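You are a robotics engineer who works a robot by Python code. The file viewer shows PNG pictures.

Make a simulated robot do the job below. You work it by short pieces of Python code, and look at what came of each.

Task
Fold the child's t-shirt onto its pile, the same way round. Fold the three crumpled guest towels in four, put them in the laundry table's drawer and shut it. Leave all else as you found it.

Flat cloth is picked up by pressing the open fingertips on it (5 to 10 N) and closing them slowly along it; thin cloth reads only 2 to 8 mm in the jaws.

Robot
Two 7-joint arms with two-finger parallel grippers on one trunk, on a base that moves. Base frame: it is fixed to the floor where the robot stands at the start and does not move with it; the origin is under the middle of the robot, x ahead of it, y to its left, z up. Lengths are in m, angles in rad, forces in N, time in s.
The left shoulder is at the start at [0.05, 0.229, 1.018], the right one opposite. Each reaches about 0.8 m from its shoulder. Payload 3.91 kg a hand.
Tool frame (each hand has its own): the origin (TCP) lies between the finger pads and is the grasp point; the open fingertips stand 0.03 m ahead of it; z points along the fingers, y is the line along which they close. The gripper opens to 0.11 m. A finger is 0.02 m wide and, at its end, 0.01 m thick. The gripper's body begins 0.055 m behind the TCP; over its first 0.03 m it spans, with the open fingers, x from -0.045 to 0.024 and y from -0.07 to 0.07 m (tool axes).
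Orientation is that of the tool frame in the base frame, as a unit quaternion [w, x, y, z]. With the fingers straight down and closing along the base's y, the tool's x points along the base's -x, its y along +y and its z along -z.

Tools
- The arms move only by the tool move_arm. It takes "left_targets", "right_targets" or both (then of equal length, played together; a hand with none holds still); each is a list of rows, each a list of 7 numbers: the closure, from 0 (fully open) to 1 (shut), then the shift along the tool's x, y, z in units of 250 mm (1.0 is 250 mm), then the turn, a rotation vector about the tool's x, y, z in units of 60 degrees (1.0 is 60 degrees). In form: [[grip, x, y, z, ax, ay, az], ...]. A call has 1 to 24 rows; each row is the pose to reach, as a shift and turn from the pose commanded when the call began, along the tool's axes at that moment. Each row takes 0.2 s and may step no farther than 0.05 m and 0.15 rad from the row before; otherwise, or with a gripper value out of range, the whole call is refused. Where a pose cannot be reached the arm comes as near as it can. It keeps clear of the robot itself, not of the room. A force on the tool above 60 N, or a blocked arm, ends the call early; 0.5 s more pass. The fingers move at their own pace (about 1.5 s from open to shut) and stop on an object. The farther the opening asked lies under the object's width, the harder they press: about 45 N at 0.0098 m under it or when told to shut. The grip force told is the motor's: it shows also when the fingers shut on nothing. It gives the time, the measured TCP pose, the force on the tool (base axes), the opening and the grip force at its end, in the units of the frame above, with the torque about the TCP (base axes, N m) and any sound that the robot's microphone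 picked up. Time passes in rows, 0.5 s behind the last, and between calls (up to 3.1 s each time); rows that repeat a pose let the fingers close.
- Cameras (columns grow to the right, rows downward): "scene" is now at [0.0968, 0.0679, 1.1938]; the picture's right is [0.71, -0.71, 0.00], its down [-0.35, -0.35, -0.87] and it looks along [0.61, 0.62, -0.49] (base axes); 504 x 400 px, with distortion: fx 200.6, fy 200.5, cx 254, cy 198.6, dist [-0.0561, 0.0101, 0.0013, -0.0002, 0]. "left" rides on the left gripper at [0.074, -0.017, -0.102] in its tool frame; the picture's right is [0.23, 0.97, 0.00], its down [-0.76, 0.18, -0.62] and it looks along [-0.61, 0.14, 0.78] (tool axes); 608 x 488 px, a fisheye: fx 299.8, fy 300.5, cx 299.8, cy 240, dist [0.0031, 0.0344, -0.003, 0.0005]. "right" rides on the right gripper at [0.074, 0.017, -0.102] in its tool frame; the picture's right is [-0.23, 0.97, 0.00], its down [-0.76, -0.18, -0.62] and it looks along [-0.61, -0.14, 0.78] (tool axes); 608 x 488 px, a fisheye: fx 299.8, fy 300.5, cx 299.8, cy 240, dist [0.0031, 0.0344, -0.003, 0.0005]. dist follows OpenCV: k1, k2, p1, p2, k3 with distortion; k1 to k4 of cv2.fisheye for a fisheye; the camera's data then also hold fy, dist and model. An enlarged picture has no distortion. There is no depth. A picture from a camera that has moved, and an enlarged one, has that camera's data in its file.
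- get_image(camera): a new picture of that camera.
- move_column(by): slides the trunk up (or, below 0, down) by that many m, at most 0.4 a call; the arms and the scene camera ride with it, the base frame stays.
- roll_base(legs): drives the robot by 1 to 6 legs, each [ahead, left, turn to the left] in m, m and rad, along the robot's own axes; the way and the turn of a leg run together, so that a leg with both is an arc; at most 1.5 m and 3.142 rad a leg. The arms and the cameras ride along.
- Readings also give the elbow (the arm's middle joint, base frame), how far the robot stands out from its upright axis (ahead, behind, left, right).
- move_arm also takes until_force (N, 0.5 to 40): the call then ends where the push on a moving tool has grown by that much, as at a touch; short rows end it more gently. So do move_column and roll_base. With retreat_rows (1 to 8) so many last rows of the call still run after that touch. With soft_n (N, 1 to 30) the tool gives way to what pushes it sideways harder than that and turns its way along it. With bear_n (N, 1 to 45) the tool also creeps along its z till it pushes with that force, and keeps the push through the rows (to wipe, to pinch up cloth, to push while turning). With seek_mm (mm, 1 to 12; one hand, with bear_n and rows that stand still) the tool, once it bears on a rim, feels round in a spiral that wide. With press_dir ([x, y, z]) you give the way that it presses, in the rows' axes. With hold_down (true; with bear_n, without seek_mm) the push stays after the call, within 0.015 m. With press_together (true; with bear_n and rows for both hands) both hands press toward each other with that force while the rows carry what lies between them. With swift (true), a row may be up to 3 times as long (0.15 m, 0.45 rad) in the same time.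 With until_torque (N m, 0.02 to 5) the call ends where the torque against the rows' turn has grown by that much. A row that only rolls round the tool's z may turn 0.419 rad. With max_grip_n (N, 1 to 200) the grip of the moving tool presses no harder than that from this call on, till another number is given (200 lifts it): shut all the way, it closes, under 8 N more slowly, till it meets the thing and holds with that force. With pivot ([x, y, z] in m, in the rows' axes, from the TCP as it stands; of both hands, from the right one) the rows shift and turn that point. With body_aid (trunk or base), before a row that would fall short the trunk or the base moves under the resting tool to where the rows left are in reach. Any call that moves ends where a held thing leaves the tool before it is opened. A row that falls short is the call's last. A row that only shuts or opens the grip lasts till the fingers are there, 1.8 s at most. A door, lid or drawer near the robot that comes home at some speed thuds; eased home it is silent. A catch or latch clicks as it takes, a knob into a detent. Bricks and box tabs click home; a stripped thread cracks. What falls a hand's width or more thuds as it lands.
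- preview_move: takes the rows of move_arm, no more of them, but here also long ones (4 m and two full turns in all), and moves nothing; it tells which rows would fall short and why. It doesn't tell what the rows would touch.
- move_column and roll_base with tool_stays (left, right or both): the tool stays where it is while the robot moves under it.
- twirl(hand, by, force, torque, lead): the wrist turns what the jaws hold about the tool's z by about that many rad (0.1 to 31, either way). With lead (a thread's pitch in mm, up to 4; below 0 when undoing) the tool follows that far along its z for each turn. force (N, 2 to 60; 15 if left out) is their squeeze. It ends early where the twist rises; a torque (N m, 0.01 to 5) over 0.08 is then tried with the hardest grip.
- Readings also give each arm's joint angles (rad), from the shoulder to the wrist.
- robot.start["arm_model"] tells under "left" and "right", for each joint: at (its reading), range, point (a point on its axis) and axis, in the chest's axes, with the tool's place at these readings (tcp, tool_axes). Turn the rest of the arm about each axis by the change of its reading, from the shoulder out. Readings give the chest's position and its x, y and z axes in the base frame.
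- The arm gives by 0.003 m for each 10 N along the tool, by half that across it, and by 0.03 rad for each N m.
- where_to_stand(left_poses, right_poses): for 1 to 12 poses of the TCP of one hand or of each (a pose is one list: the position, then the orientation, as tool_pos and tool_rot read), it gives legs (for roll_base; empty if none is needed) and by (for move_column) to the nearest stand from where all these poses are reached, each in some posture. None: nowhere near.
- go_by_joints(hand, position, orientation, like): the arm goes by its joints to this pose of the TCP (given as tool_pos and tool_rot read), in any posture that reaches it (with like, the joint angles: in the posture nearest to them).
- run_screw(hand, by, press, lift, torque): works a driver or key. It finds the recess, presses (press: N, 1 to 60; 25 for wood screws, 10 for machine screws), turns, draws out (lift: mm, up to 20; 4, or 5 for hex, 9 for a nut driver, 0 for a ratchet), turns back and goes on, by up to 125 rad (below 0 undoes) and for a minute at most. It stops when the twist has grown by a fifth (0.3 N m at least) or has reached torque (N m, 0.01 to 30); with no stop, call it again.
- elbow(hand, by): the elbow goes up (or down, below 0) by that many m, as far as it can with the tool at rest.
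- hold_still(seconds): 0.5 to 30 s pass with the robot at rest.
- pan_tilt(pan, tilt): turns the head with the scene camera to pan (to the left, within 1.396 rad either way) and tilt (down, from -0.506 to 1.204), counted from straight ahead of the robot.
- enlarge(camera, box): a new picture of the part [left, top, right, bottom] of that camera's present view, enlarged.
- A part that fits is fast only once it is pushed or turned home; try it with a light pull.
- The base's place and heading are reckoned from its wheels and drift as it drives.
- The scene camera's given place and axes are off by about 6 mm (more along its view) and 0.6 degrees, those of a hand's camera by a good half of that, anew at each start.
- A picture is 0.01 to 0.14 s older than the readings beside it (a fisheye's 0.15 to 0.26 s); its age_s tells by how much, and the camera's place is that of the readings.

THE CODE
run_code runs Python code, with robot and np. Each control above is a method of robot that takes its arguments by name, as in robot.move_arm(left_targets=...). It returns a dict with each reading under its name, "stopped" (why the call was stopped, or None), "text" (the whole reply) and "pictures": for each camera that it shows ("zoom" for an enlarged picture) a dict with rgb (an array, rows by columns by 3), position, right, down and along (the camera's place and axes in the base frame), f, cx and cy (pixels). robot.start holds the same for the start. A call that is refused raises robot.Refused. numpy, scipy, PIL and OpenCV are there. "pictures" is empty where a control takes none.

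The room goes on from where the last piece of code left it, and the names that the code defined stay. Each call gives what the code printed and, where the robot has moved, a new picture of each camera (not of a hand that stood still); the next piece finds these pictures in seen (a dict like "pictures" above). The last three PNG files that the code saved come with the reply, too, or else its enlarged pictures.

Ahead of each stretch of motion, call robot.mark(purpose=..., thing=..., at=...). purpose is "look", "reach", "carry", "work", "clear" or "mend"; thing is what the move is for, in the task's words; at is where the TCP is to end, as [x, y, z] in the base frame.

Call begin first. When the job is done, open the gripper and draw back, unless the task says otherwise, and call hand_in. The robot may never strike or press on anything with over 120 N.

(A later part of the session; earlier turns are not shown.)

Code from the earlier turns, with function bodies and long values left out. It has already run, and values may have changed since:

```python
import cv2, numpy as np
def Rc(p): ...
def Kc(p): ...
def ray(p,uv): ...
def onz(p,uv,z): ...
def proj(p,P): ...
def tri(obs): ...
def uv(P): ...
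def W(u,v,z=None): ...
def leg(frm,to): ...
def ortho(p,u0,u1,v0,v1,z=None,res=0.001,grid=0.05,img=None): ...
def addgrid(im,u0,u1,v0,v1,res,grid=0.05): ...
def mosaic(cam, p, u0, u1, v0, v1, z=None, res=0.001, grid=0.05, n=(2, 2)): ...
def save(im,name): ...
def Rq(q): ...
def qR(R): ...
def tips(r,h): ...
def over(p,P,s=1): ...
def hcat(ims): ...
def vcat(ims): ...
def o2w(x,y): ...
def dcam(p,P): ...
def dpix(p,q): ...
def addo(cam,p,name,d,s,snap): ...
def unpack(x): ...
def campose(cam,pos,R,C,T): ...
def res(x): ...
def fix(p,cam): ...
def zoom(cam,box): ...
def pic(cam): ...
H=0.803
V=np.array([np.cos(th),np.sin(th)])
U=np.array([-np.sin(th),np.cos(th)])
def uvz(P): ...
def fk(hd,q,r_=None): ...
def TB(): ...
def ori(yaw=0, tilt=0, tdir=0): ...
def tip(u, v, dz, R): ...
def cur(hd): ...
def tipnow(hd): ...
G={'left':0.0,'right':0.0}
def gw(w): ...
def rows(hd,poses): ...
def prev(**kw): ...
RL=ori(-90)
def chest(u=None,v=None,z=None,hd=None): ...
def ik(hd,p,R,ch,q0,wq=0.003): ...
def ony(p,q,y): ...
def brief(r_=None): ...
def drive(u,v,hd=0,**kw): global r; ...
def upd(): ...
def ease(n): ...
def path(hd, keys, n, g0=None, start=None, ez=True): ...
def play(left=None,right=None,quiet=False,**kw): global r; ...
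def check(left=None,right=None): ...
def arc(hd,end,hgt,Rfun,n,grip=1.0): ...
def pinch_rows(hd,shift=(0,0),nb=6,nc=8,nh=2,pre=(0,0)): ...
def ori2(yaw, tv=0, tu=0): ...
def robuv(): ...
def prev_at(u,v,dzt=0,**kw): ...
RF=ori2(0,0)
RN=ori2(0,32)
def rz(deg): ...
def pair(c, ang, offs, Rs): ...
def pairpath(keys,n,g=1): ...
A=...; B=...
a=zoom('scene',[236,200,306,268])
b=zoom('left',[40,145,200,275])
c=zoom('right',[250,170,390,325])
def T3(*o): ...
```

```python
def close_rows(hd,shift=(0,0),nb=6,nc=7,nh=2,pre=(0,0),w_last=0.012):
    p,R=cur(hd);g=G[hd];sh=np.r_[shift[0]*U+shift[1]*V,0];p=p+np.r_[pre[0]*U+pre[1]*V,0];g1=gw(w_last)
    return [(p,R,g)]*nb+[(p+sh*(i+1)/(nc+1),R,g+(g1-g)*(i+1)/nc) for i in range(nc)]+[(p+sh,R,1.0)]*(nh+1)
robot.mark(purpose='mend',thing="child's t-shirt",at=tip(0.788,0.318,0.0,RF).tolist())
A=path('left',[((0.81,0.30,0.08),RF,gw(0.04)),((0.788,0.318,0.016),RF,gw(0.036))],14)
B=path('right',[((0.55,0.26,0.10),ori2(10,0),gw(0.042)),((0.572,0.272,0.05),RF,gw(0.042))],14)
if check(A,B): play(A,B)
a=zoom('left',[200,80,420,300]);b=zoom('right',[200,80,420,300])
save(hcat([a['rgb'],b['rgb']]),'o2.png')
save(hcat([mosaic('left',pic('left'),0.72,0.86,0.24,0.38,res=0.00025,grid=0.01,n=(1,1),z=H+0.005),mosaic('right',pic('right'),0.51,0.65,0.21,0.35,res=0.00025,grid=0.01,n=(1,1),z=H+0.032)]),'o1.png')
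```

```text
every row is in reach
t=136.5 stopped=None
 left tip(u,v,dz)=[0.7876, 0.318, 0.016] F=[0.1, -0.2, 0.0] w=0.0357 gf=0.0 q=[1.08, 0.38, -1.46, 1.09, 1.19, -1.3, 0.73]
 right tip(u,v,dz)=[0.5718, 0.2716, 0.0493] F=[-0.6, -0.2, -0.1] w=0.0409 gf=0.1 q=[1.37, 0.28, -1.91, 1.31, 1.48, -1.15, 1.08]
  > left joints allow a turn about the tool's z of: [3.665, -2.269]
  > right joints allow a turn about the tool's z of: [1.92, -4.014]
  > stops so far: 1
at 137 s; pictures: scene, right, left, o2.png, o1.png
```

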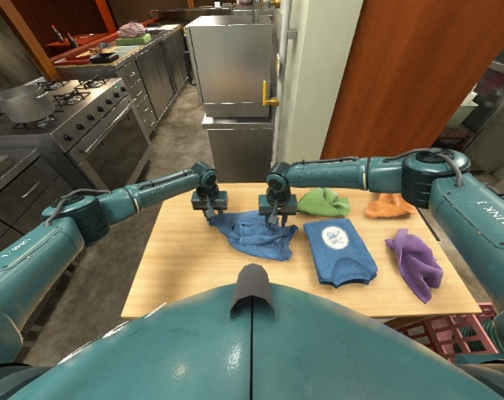

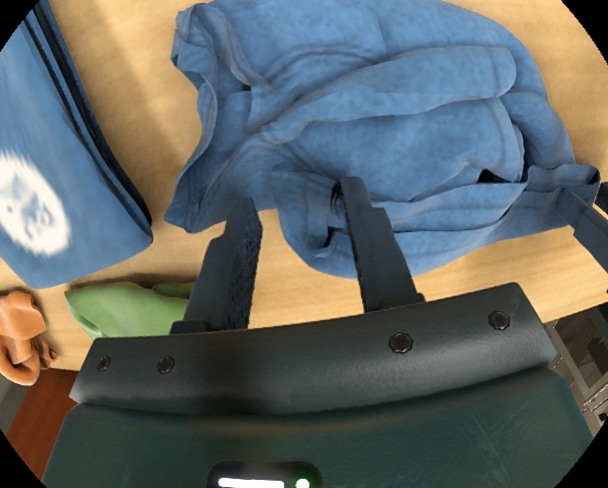

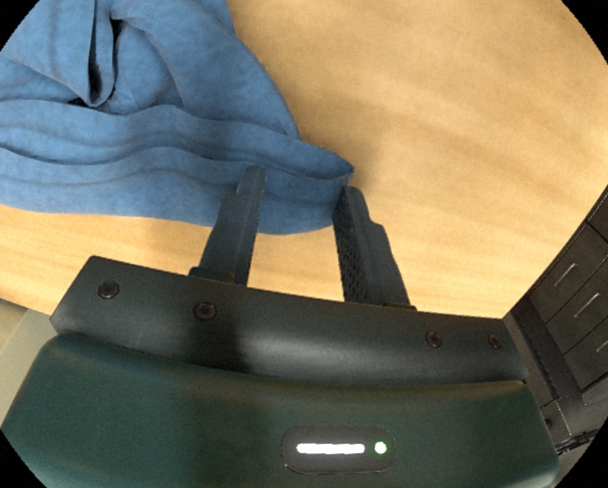

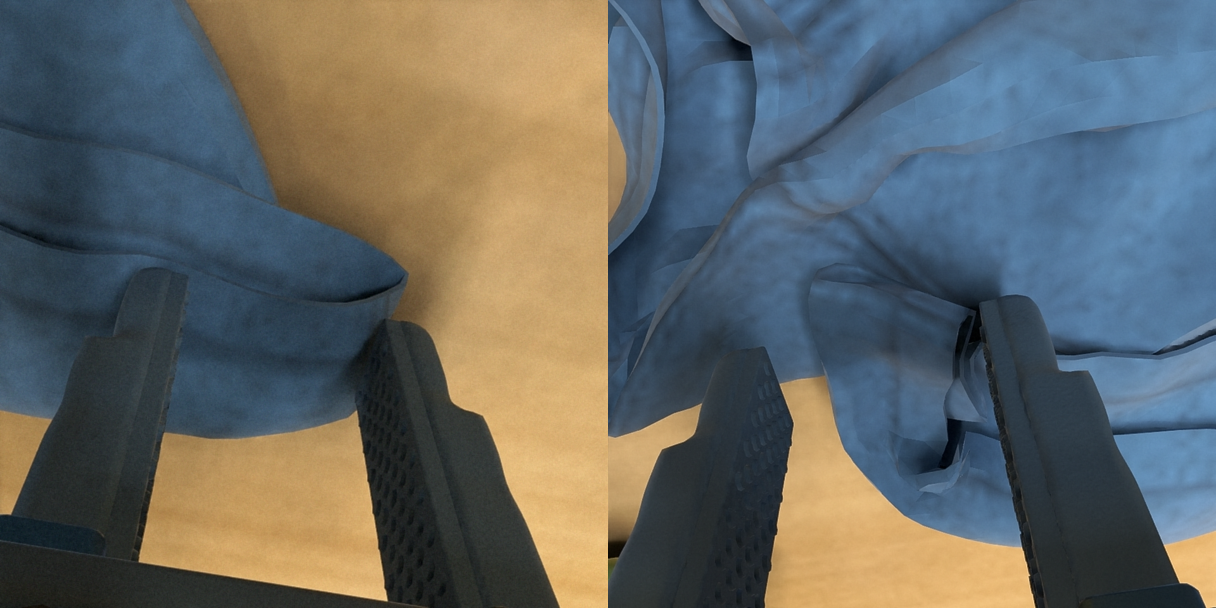

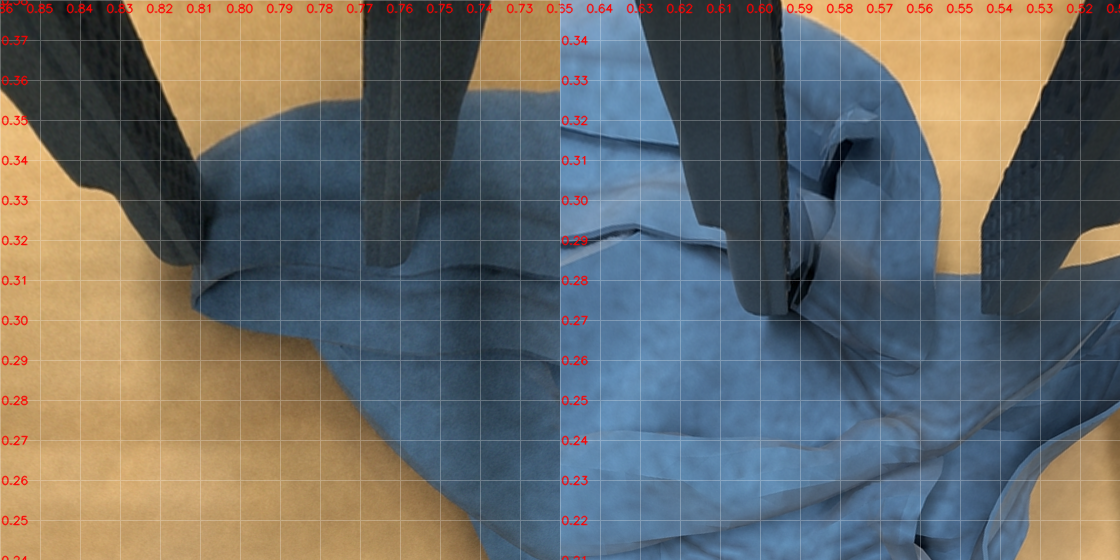

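```python
B=path('right',[((0.574,0.279,0.021),RF,gw(0.044))],4)
B+=[(B[-1][0],RF,gw(0.025)),(B[-1][0],RF,1.0),(B[-1][0],RF,1.0)]
play(right=B,quiet=True)
play(left=close_rows('left',(-0.008,0),nb=9,pre=(-0.003,0.002)),bear_n=7)
a=zoom('left',[200,80,420,300]);b=zoom('right',[200,80,420,300])
save(hcat([a['rgb'],b['rgb']]),'o2.png')
```

```text
t=148.9 stopped=None
 left tip(u,v,dz)=[0.7763, 0.3206, 0.0026] F=[-0.5, -0.8, 6.3] w=0.0046 gf=13.8 q=[1.06, 0.33, -1.46, 1.02, 1.18, -1.27, 0.72]
 right tip(u,v,dz)=[0.5736, 0.279, 0.0219] F=[0.0, 0.1, 0.7] w=0.0056 gf=6.4 q=[1.31, 0.24, -1.9, 1.2, 1.46, -1.11, 1.03]
  > left joints allow a turn about the tool's z of: [3.665, -2.443]
  > stops so far: 1
at 149 s; pictures: scene, right, left, o2.png
```

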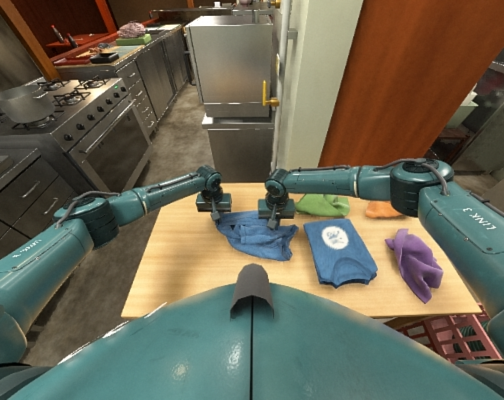

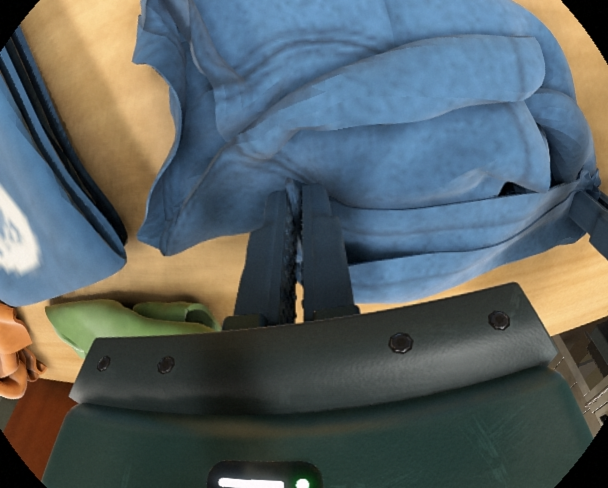

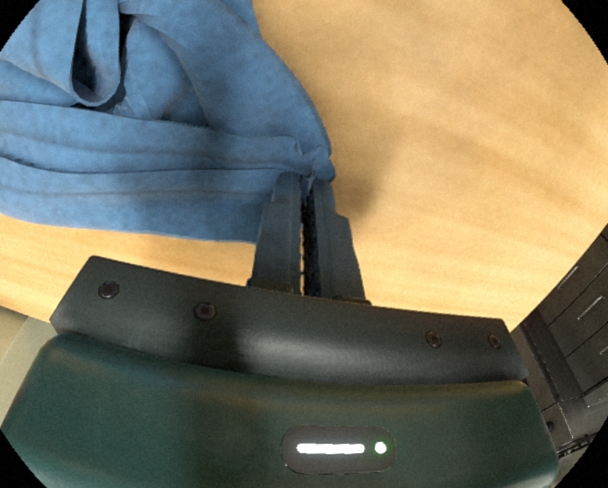

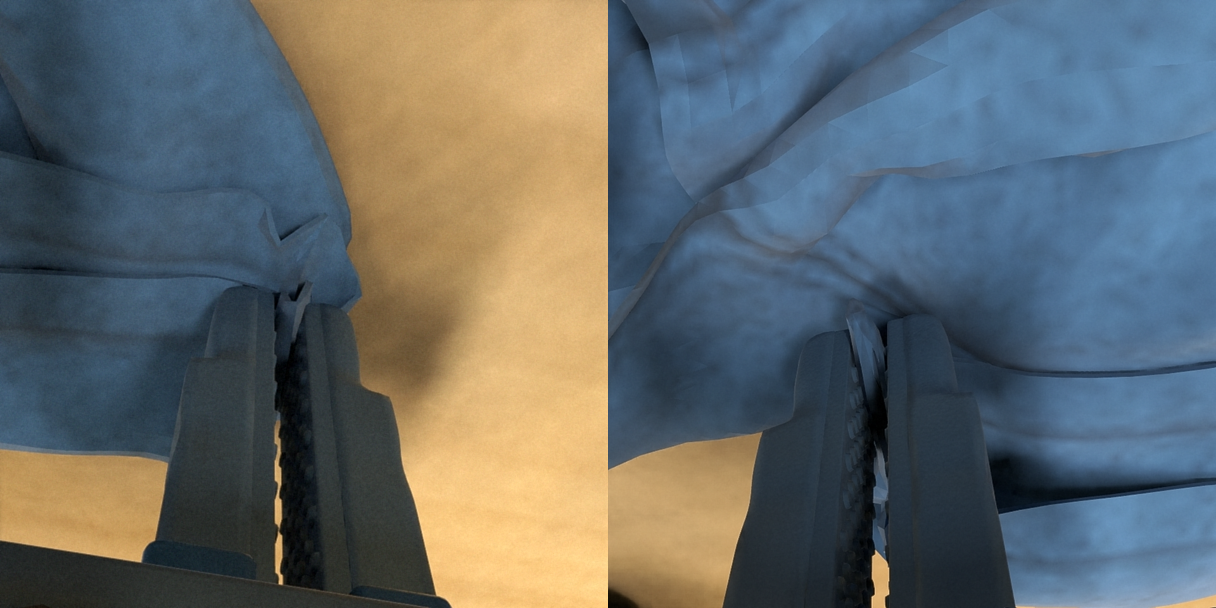

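```python
tl=tipnow('left');tr=tipnow('right')
A=[(*cur('left'),1.0)]*2+path('left',[(tl+[0,-0.005,0.035],RF,1)],4)
B=[(*cur('right'),1.0)]*2+path('right',[(tr+[0.005,0.005,0.04],RF,1)],4)
play(A,B,max_grip_n=40)
```

```text
t=150.8 stopped=None
 left tip(u,v,dz)=[0.7771, 0.3157, 0.0348] F=[0.1, 0.0, -0.2] w=0.0035 gf=44.9 q=[1.1, 0.38, -1.44, 1.13, 1.19, -1.35, 0.76]
 right tip(u,v,dz)=[0.579, 0.2848, 0.0614] F=[-0.3, 0.0, 0.3] w=0.0042 gf=41.1 q=[1.39, 0.26, -1.89, 1.26, 1.5, -1.16, 1.04]
  > left joints allow a turn about the tool's z of: [3.665, -2.269]
  > right joints allow a turn about the tool's z of: [1.92, -4.014]
  > stops so far: 1
at 151 s; pictures: scene, right, left
```

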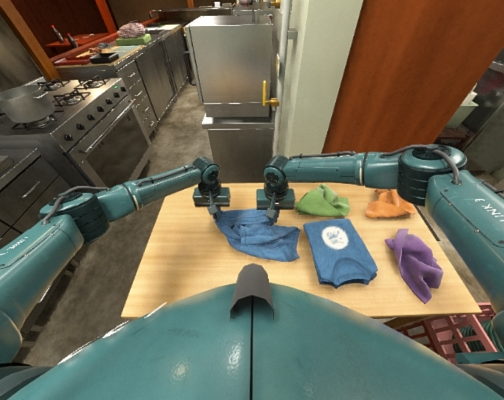

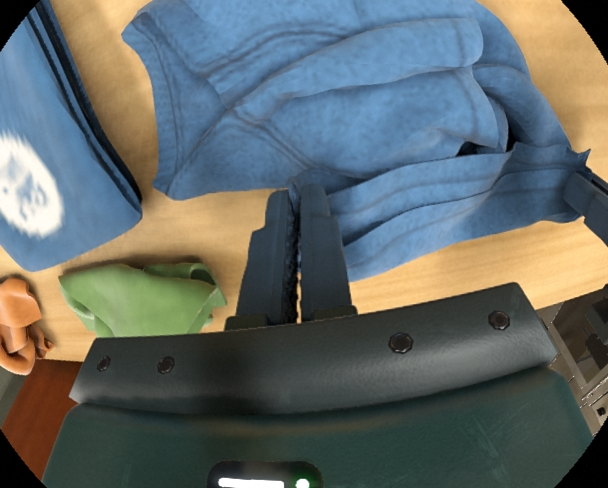

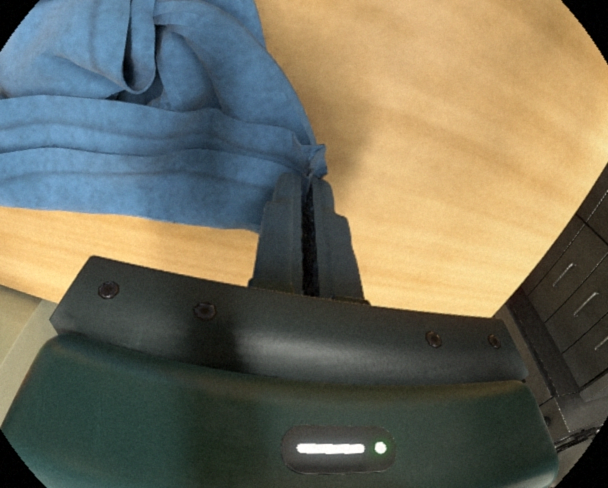

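```python
A=path('left',[((0.81,0.24,0.10),ori2(-25,0),1),((0.815,0.14,0.11),ori2(-60,0),1)],14)
B=path('right',[((0.65,0.31,0.13),ori2(20,0,5),1),((0.755,0.325,0.12),ori2(45,10,10),1)],14)
robot.mark(purpose='mend',thing="child's t-shirt",at=tip(0.96,0.12,0.03,RF).tolist())
if check(A,B):
    play(A,B)
    drive(0.77,-0.215);brief()
save(mosaic('scene',pic('scene'),0.46,1.04,0.03,0.43,res=0.0005,z=H+0.012),'o1.png')
```

```text
every row is in reach
t=154.1 stopped=None
 left tip(u,v,dz)=[0.8151, 0.1392, 0.1091] F=[0.9, 0.0, -0.2] w=0.0035 gf=44.9 q=[1.13, 0.86, -1.54, 2.09, 1.18, -1.45, 0.2]
 right tip(u,v,dz)=[0.7555, 0.3248, 0.1186] F=[-0.7, -0.9, 0.1] w=0.0038 gf=40.6 q=[1.4, -0.14, -1.78, 0.9, 1.47, -1.09, 0.33]
  > left joints allow a turn about the tool's z of: [3.316, -3.142]
  > right joints allow a turn about the tool's z of: [2.618, -3.316]
  > stops so far: 1
robot [[ 0.7666 -0.2176]] 0.005633916184610455 None
t=156.1 stopped=None
 left tip(u,v,dz)=[0.9428, 0.1417, 0.1092] F=[0.8, 0.0, -0.5] w=0.0035 gf=45.4 q=[1.13, 0.86, -1.54, 2.09, 1.18, -1.45, 0.2]
 right tip(u,v,dz)=[0.8837, 0.3267, 0.1184] F=[-0.7, -1.0, -0.1] w=0.0038 gf=40.9 q=[1.4, -0.14, -1.78, 0.9, 1.47, -1.09, 0.34]
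  > stops so far: 1
at 156 s; pictures: scene, right, left, o1.png
```

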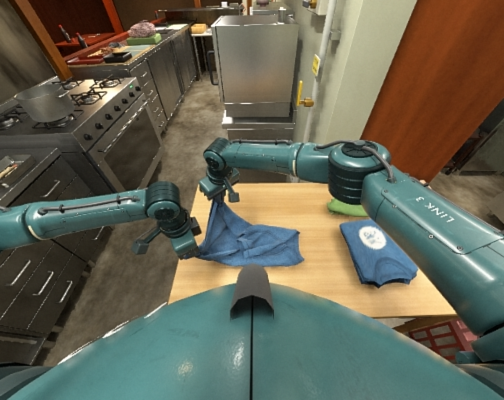

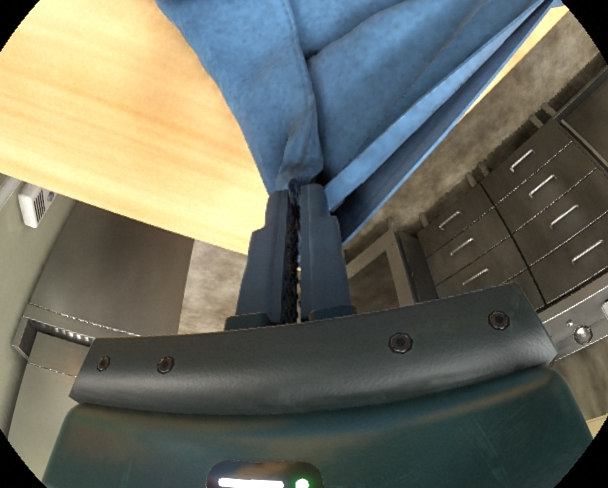

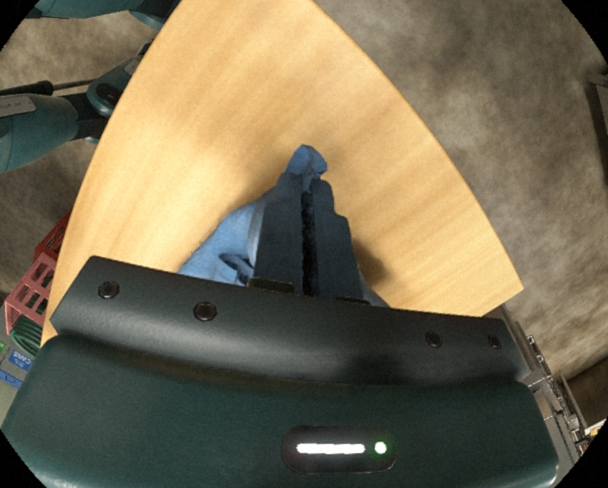

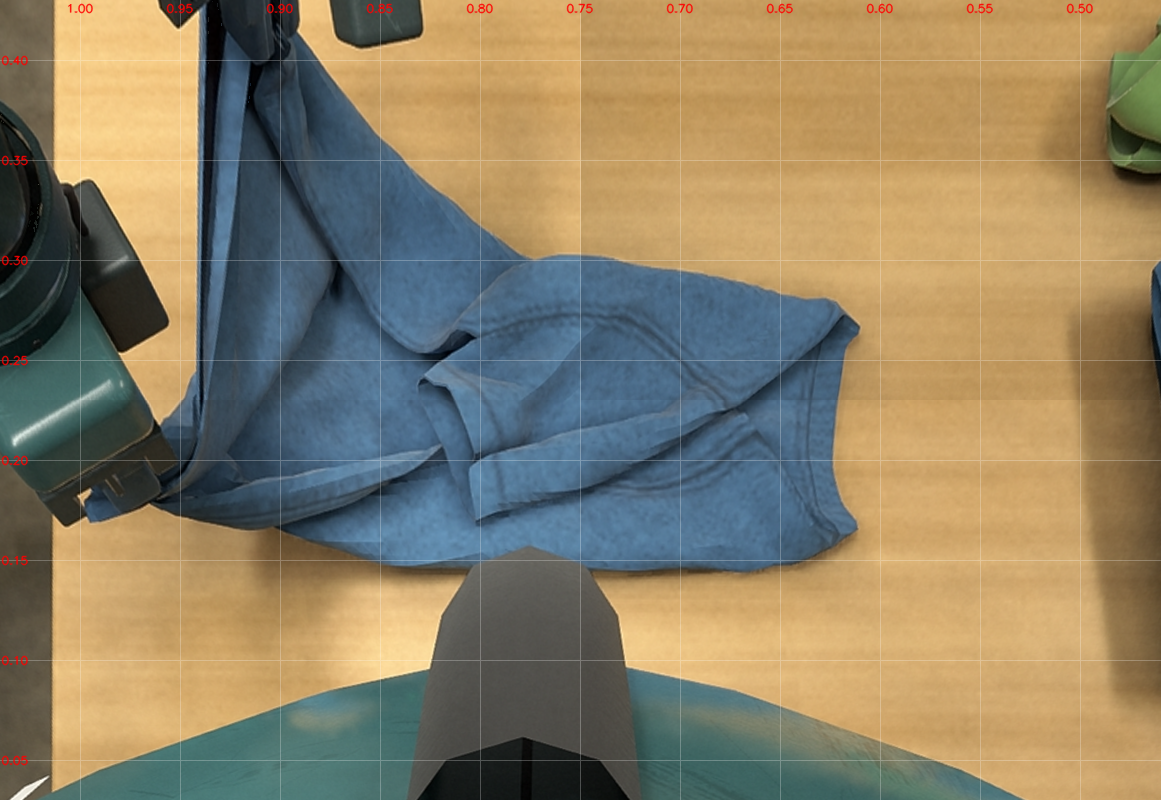

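```python
for ue,tl_ in((1.03,38),(1.01,33),(0.99,28)):
    Rr=ori(70,tl_,50)
    prev_at(*robuv(),left=[((0.99,0.12,0.08),ori2(-80,0)),((ue+0.01,0.10,0.025),ori2(-90,0))],right=[((0.95,0.315,0.08),ori(60,25,50)),((ue,0.30,0.02),Rr)])
a=zoom('scene',[180,185,310,275]);b=zoom('right',[150,0,570,260])
save(hcat([cv2.resize(a['rgb'],None,fx=1.5,fy=1.5,interpolation=cv2.INTER_CUBIC),b['rgb']]),'o2.png')
```

```text
(np.float64(0.7666071008051559), np.float64(-0.21756263092539085)) right hand would fall short: row 2 (row 2: the arm would meet the robot's body; short by 0.027 m and 0.07 rad; the last pose is in reach with the trunk moved by -0.15 m; with body_aid the robot looks for a place from which the rows are in reach)
(np.float64(0.7666071008051559), np.float64(-0.21756263092539085)) right hand would fall short: row 2 (row 2: the arm would meet the robot's body; short by 0.016 m and 0.035 rad; the last pose is in reach with the trunk moved by -0.1 m; with body_aid the robot looks for a place from which the rows are in reach)
(np.float64(0.7666071008051559), np.float64(-0.21756263092539085)) right hand would fall short: row 2 (row 2: the arm would meet the robot's body; short by 0.008 m and 0.017 rad; the last pose is in reach with the trunk moved by -0.1 m; with body_aid the robot looks for a place from which the rows are in reach)
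at 156 s; pictures: scene, o2.png
```

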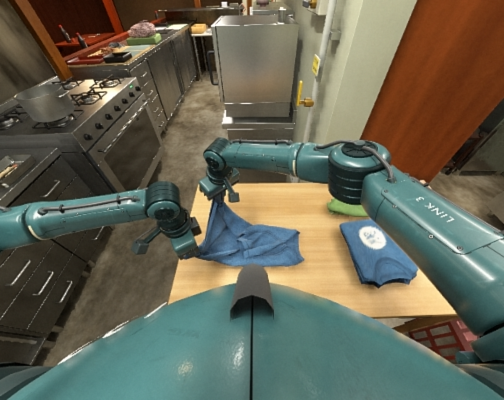

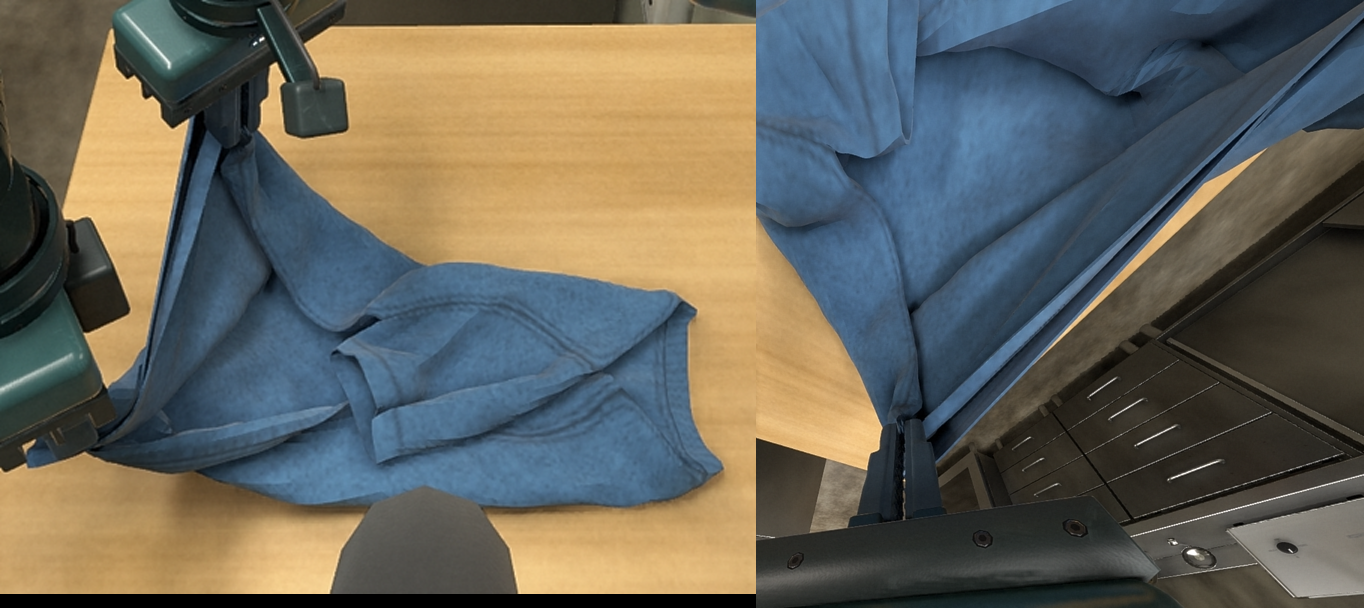

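```python
r=robot.move_column(by=-0.11,tool_stays='both');brief()
Rr=ori(70,33,50)
A=path('left',[((0.985,0.12,0.07),ori2(-75,0),1),((1.02,0.105,0.022),ori2(-90,0),1)],14)
B=path('right',[((0.955,0.315,0.075),ori(60,25,50),1),((1.012,0.302,0.02),Rr,1)],14)
if check(A,B): play(A,B)
a=zoom('left',[120,40,520,300]);b=zoom('right',[100,0,570,300])
save(hcat([a['rgb'],b['rgb']]),'o2.png')
```

```text
t=158.3 stopped=None
 left tip(u,v,dz)=[0.9427, 0.1415, 0.1101] F=[1.0, 0.0, -0.2] w=0.0035 gf=44.8 q=[1.34, 0.89, -1.39, 2.19, 1.45, -1.65, 0.24]
 right tip(u,v,dz)=[0.8836, 0.3261, 0.1194] F=[-1.1, -0.9, 0.0] w=0.0038 gf=40.4 q=[1.59, -0.09, -1.68, 1.03, 1.55, -1.26, 0.37]
  > stops so far: 1
every row is in reach
t=161.6 stopped=None
 left tip(u,v,dz)=[1.0206, 0.1058, 0.0216] F=[2.2, 0.8, 0.1] w=0.0035 gf=45.3 q=[1.14, 1.18, -1.52, 2.26, 1.22, -1.41, -0.47]
 right tip(u,v,dz)=[1.0118, 0.3021, 0.019] F=[-1.9, -2.9, 0.2] w=0.0038 gf=40.7 q=[1.35, -0.31, -1.83, 0.9, 1.22, -0.78, 0.18]
  > left joints allow a turn about the tool's z of: [2.443, -3.491]
  > right joints allow a turn about the tool's z of: [2.967, -3.142]
  > stops so far: 1
at 162 s; pictures: scene, right, left, o2.png
```

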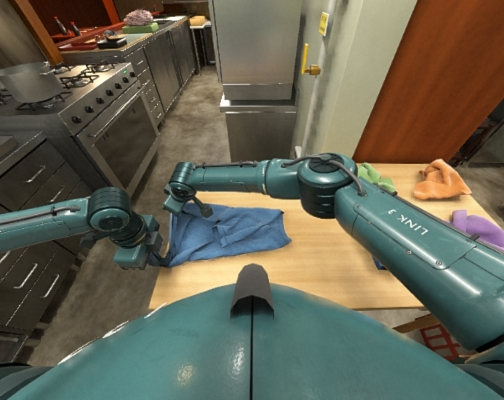

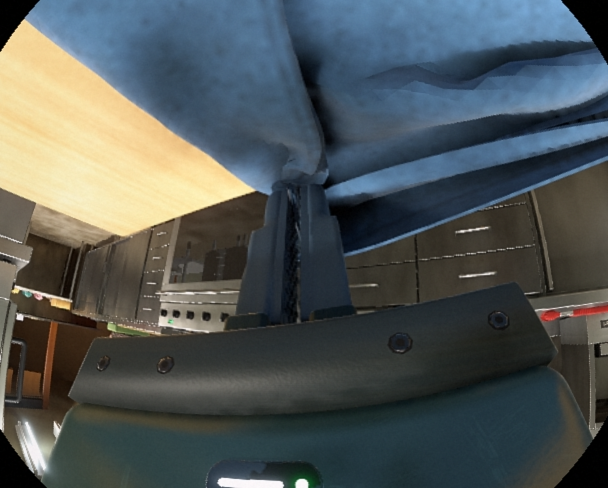

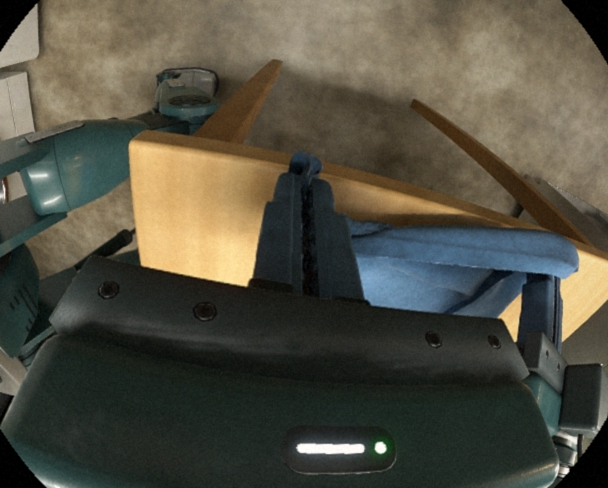

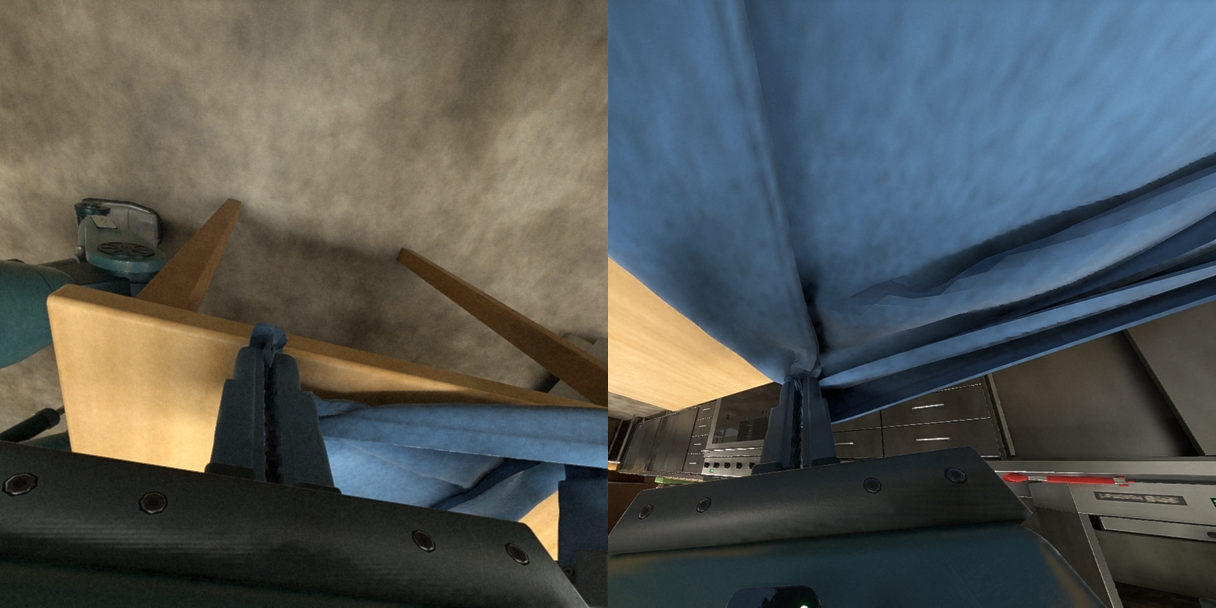

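```python
g=gw(0.04);tr=tipnow('right')
B=path('right',[(tr+[0.003,0,0],Rr,g)],4)+path('right',[(tr+[0,0.0,0.05],ori(70,28,50),g),((0.80,0.27,0.12),ori(30,10,40),g),((0.56,0.17,0.12),ori2(0,0),g)],18,g0=g,start=(tr+[0.003,0,0],Rr))
robot.mark(purpose='clear',thing="child's t-shirt",at=B[-1][0].tolist())
if check(right=B): play(right=B)
save(mosaic('scene',pic('scene'),0.56,1.08,0.05,0.39,res=0.0005,z=H+0.012),'o1.png')
save(hcat([zoom('left',[250,100,600,350])['rgb'],cv2.resize(zoom('scene',[150,195,240,280])['rgb'],None,fx=1.5,fy=1.5)]),'o2.png')
```

```text
every row is in reach
t=167.1 stopped=None
 left tip(u,v,dz)=[1.0202, 0.1053, 0.0216] F=[0.0, -0.2, 0.0] w=0.0035 gf=45.5 q=[1.14, 1.18, -1.52, 2.26, 1.22, -1.41, -0.47]
 right tip(u,v,dz)=[0.5593, 0.1718, 0.1215] F=[0.0, 0.1, 0.6] w=0.0395 gf=0.1 q=[1.7, 0.95, -1.77, 2.09, 1.6, -1.46, 1.13]
  > right joints allow a turn about the tool's z of: [1.745, -4.014]
  > stops so far: 1
at 168 s; pictures: scene, right, o1.png, o2.png
```

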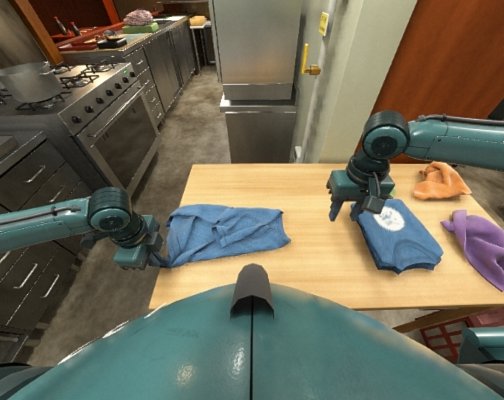

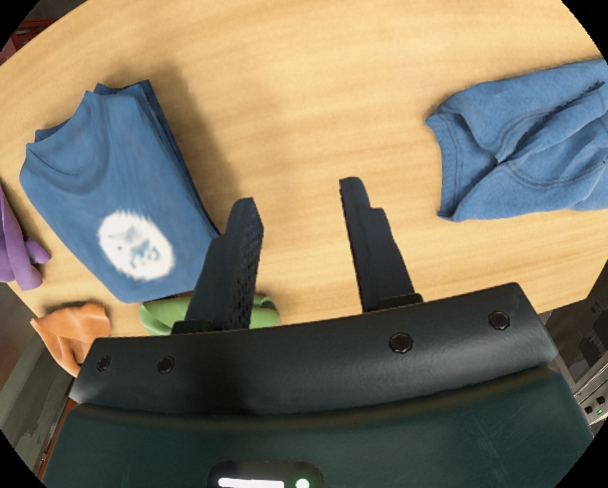

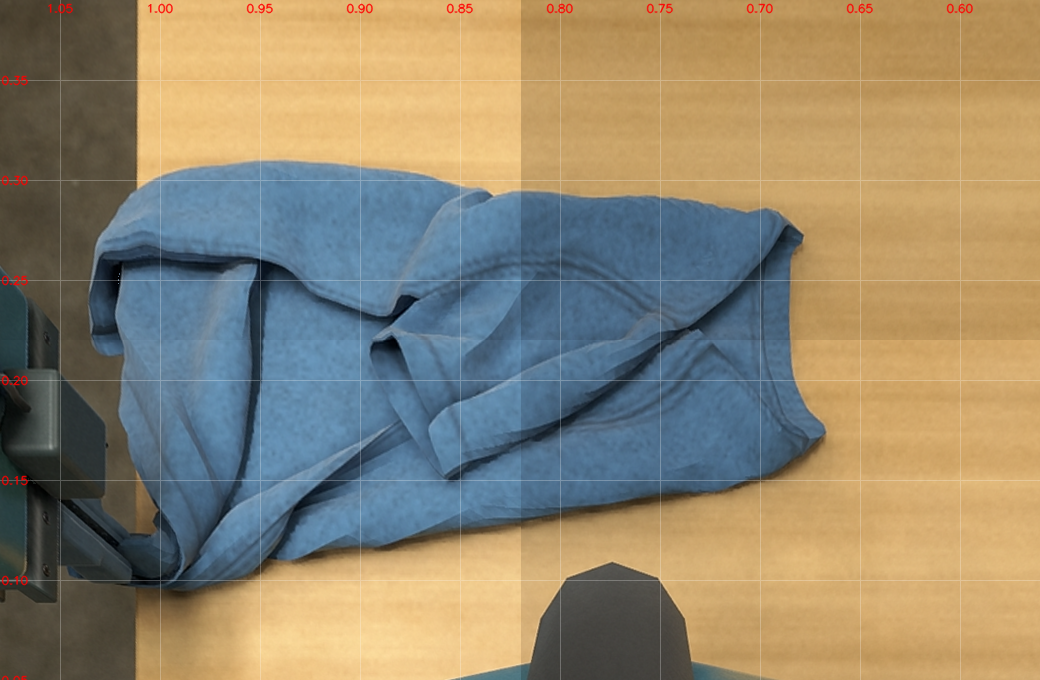

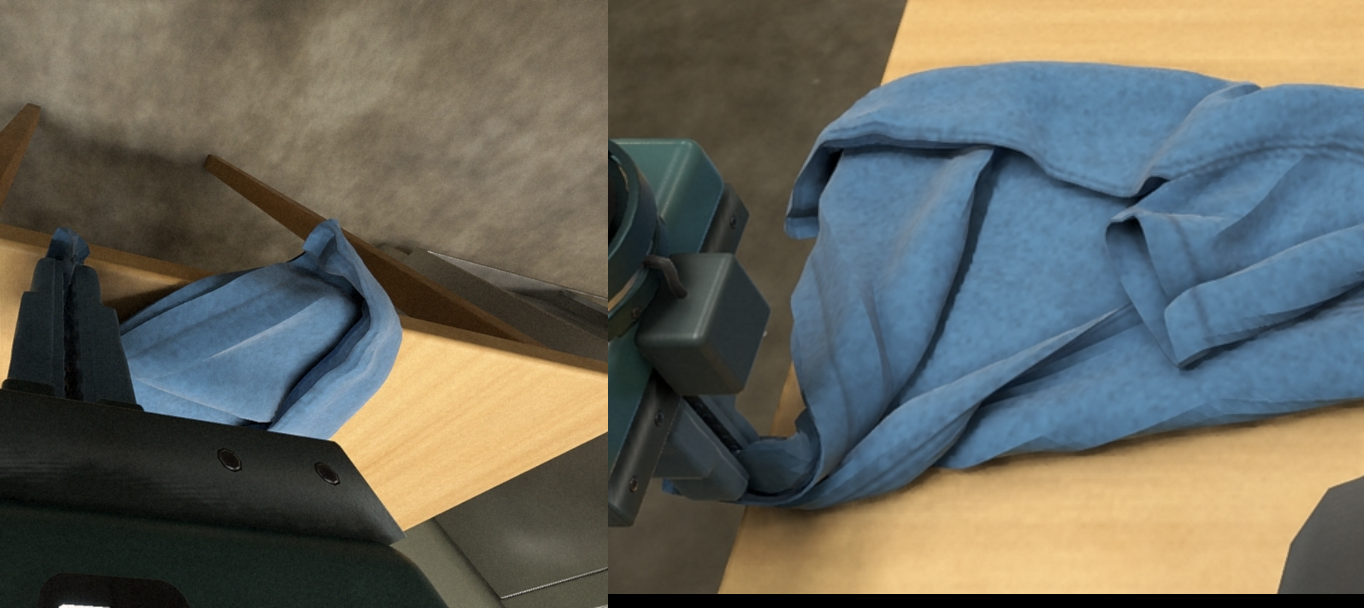

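```python
Rr=ori2(0,12)
B=path('right',[((0.70,0.21,0.075),Rr,gw(0.04)),((0.752,0.219,0.022),Rr,gw(0.04))],10)
robot.mark(purpose='mend',thing="child's t-shirt",at=B[-1][0].tolist())
if check(right=B):
    play(right=B,quiet=True)
    play(right=close_rows('right',(0,0),nb=11),bear_n=7,max_grip_n=42)
```

```text
every row is in reach
t=176.7 stopped=None
 left tip(u,v,dz)=[1.0203, 0.1049, 0.0218] F=[0.1, -0.4, -0.1] w=0.0035 gf=45.2 q=[1.14, 1.18, -1.52, 2.26, 1.22, -1.41, -0.47]
 right tip(u,v,dz)=[0.7524, 0.2226, 0.0078] F=[0.0, 1.2, 6.6] w=0.0046 gf=45.3 q=[1.46, 0.29, -1.86, 1.74, 1.18, -1.26, 1.56]
  > right joints allow a turn about the tool's z of: [2.269, -4.538]
  > stops so far: 1
at 177 s; pictures: scene, right
```

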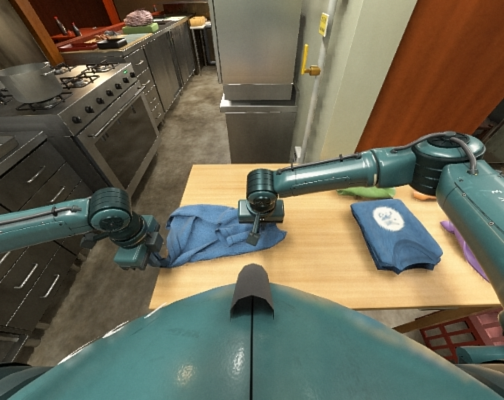

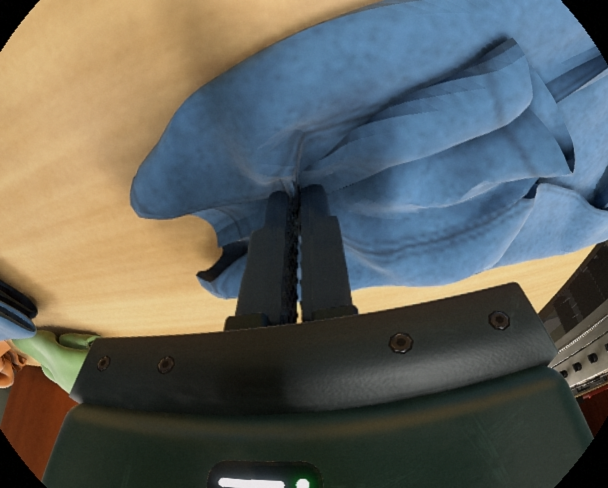

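```python
A=path('left',[((1.05,0.14,0.05),RL,1),((1.075,0.185,0.03),RL,1)],7)
B=path('right',[((0.755,0.222,0.014),Rr,1)],7)
Rr2=ori2(0,25)
A+=path('left',[((1.16,0.19,0.02),RL,1),((1.19,0.195,-0.06),RL,1)],14,g0=1,start=((1.075,0.185,0.03),RL))
B+=path('right',[((0.895,0.222,0.016),Rr2,1)],14,g0=1,start=((0.755,0.222,0.014),Rr))
if check(A,B): play(A,B)
save(hcat([cv2.resize(zoom('scene',[80,175,260,300])['rgb'],None,fx=1.6,fy=1.6),zoom('left',[100,0,608,330])['rgb']]),'o2.png')
```

```text
every row is in reach
t=184.6 stopped=None
 left tip(u,v,dz)=[1.19, 0.1948, -0.061] F=[0.1, -0.5, 0.2] w=0.0035 gf=45.0 q=[1.06, 1.22, -1.54, 1.6, 1.37, -1.13, -1.16]
 right tip(u,v,dz)=[0.8941, 0.2212, 0.0125] F=[-0.2, -0.7, 1.6] w=0.0046 gf=44.9 q=[1.41, -0.16, -1.87, 1.44, 1.01, -1.35, 1.75]
  > left joints allow a turn about the tool's z of: [1.745, -4.189]
  > right joints allow a turn about the tool's z of: [1.92, -4.887]
  > stops so far: 1
at 185 s; pictures: scene, right, left, o2.png
```

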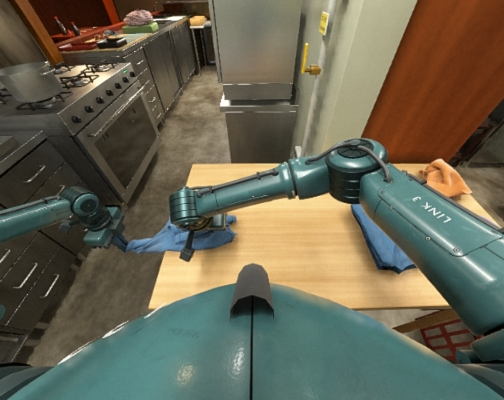

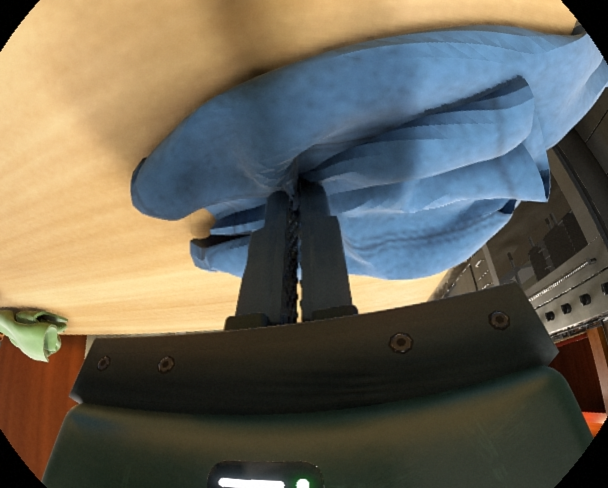

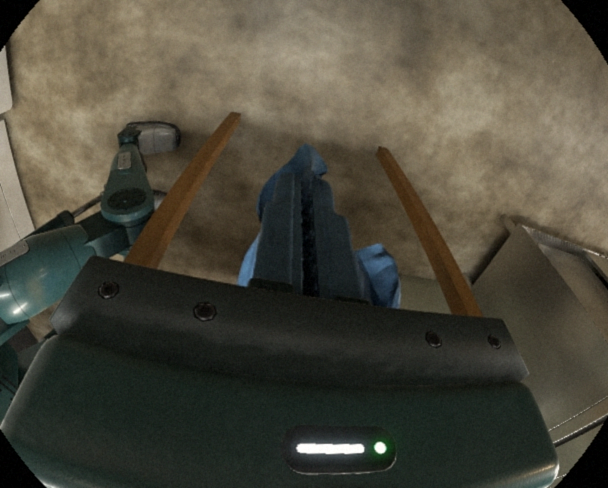

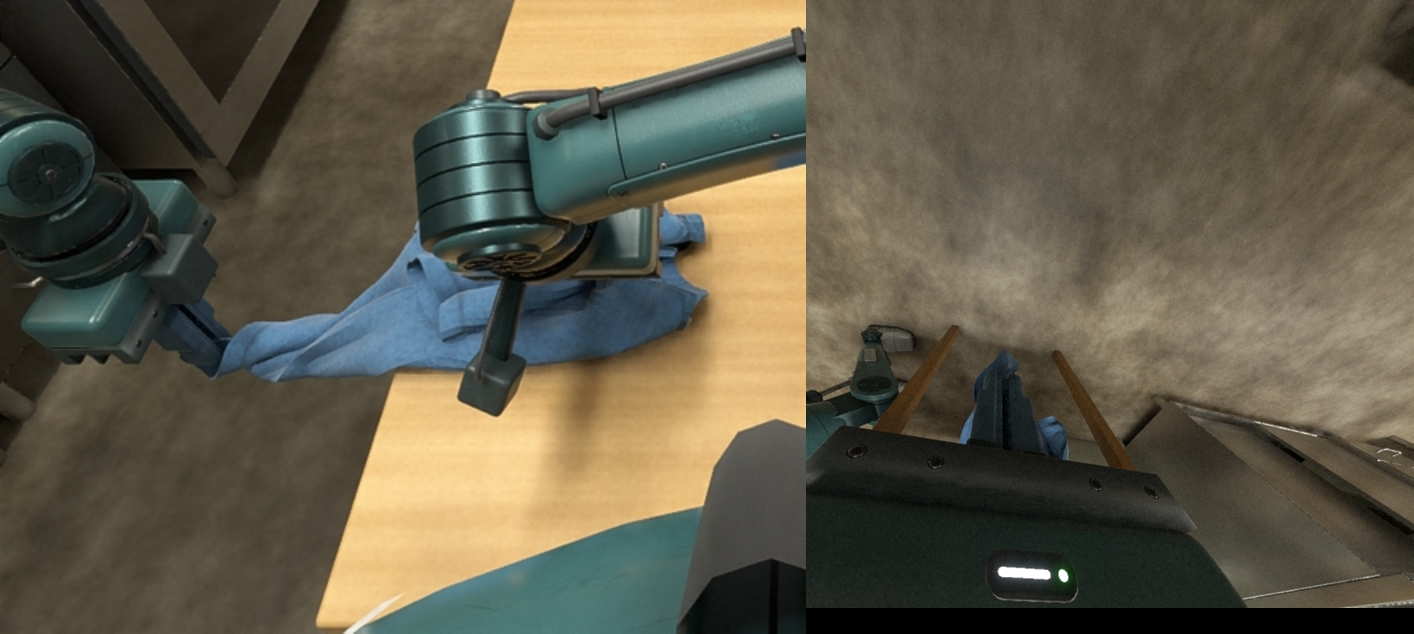

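```python
g=gw(0.08);tl=tipnow('left')
A=path('left',[(tl+[-0.02,0,-0.03],RL,1)],3)
A+=path('left',[(tl+[-0.02,0,-0.03],RL,gw(0.04))],3,g0=1,start=(tl+[-0.02,0,-0.03],RL))
A+=path('left',[((1.19,0.21,0.03),ori2(-90,0,-25),g)],9,g0=gw(0.04),start=(tl+[-0.02,0,-0.03],RL))
if check(left=A): play(left=A)
save(zoom('left',[160,40,460,330])['rgb'],'o2.png')
```

```text
every row is in reach
t=189.5 stopped=None
 left tip(u,v,dz)=[1.1903, 0.2104, 0.0306] F=[0.2, -0.1, -0.3] w=0.0805 gf=0.0 q=[1.13, 1.32, -1.41, 1.41, 1.97, -1.28, -1.61]
 right tip(u,v,dz)=[0.8941, 0.2213, 0.0126] F=[-0.3, -0.6, 1.4] w=0.0046 gf=45.1 q=[1.42, -0.16, -1.86, 1.44, 1.01, -1.35, 1.75]
  > left joints allow a turn about the tool's z of: [1.396, -4.538]
  > stops so far: 1
at 190 s; pictures: scene, left, o2.png
```

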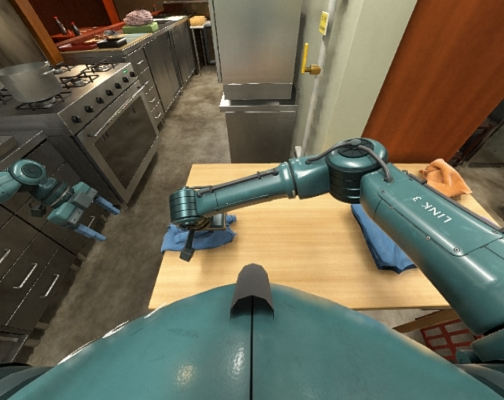

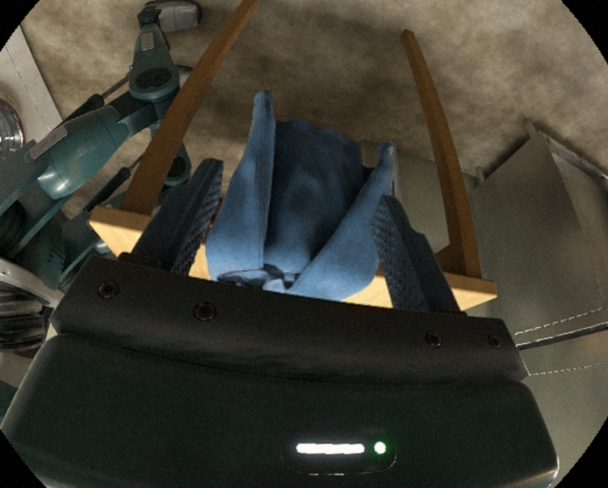

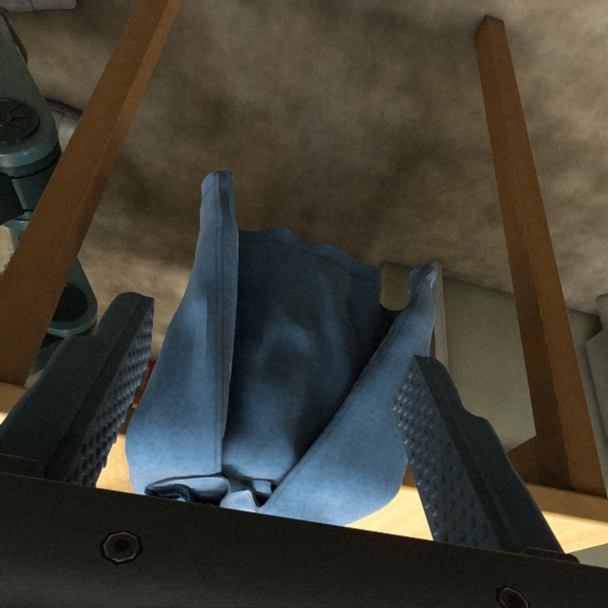

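```python
B=path('right',[((0.61,0.222,0.017),Rr,1)],24)
A=path('left',[((1.15,0.22,0.11),ori2(-90,0,-12),gw(0.06)),((1.03,0.22,0.15),RL,gw(0.04))],24)
robot.mark(purpose='mend',thing="child's t-shirt",at=B[-1][0].tolist())
if check(A,B): play(A,B)
save(mosaic('scene',pic('scene'),0.5,1.04,0.08,0.38,res=0.0005,z=H+0.008),'o1.png')
```

```text
every row is in reach
t=194.9 stopped=None
 left tip(u,v,dz)=[1.0302, 0.2198, 0.1494] F=[0.0, -0.1, -0.4] w=0.0395 gf=0.1 q=[1.43, 1.0, -1.35, 1.9, 1.53, -1.7, -0.69]
 right tip(u,v,dz)=[0.6105, 0.2219, 0.0159] F=[-0.5, 0.4, 0.6] w=0.0046 gf=44.9 q=[1.54, 0.72, -1.94, 1.97, 1.16, -1.17, 1.38]
  > left joints allow a turn about the tool's z of: [2.269, -3.665]
  > right joints allow a turn about the tool's z of: [1.745, -4.538]
  > stops so far: 1
at 195 s; pictures: scene, right, left, o1.png
```

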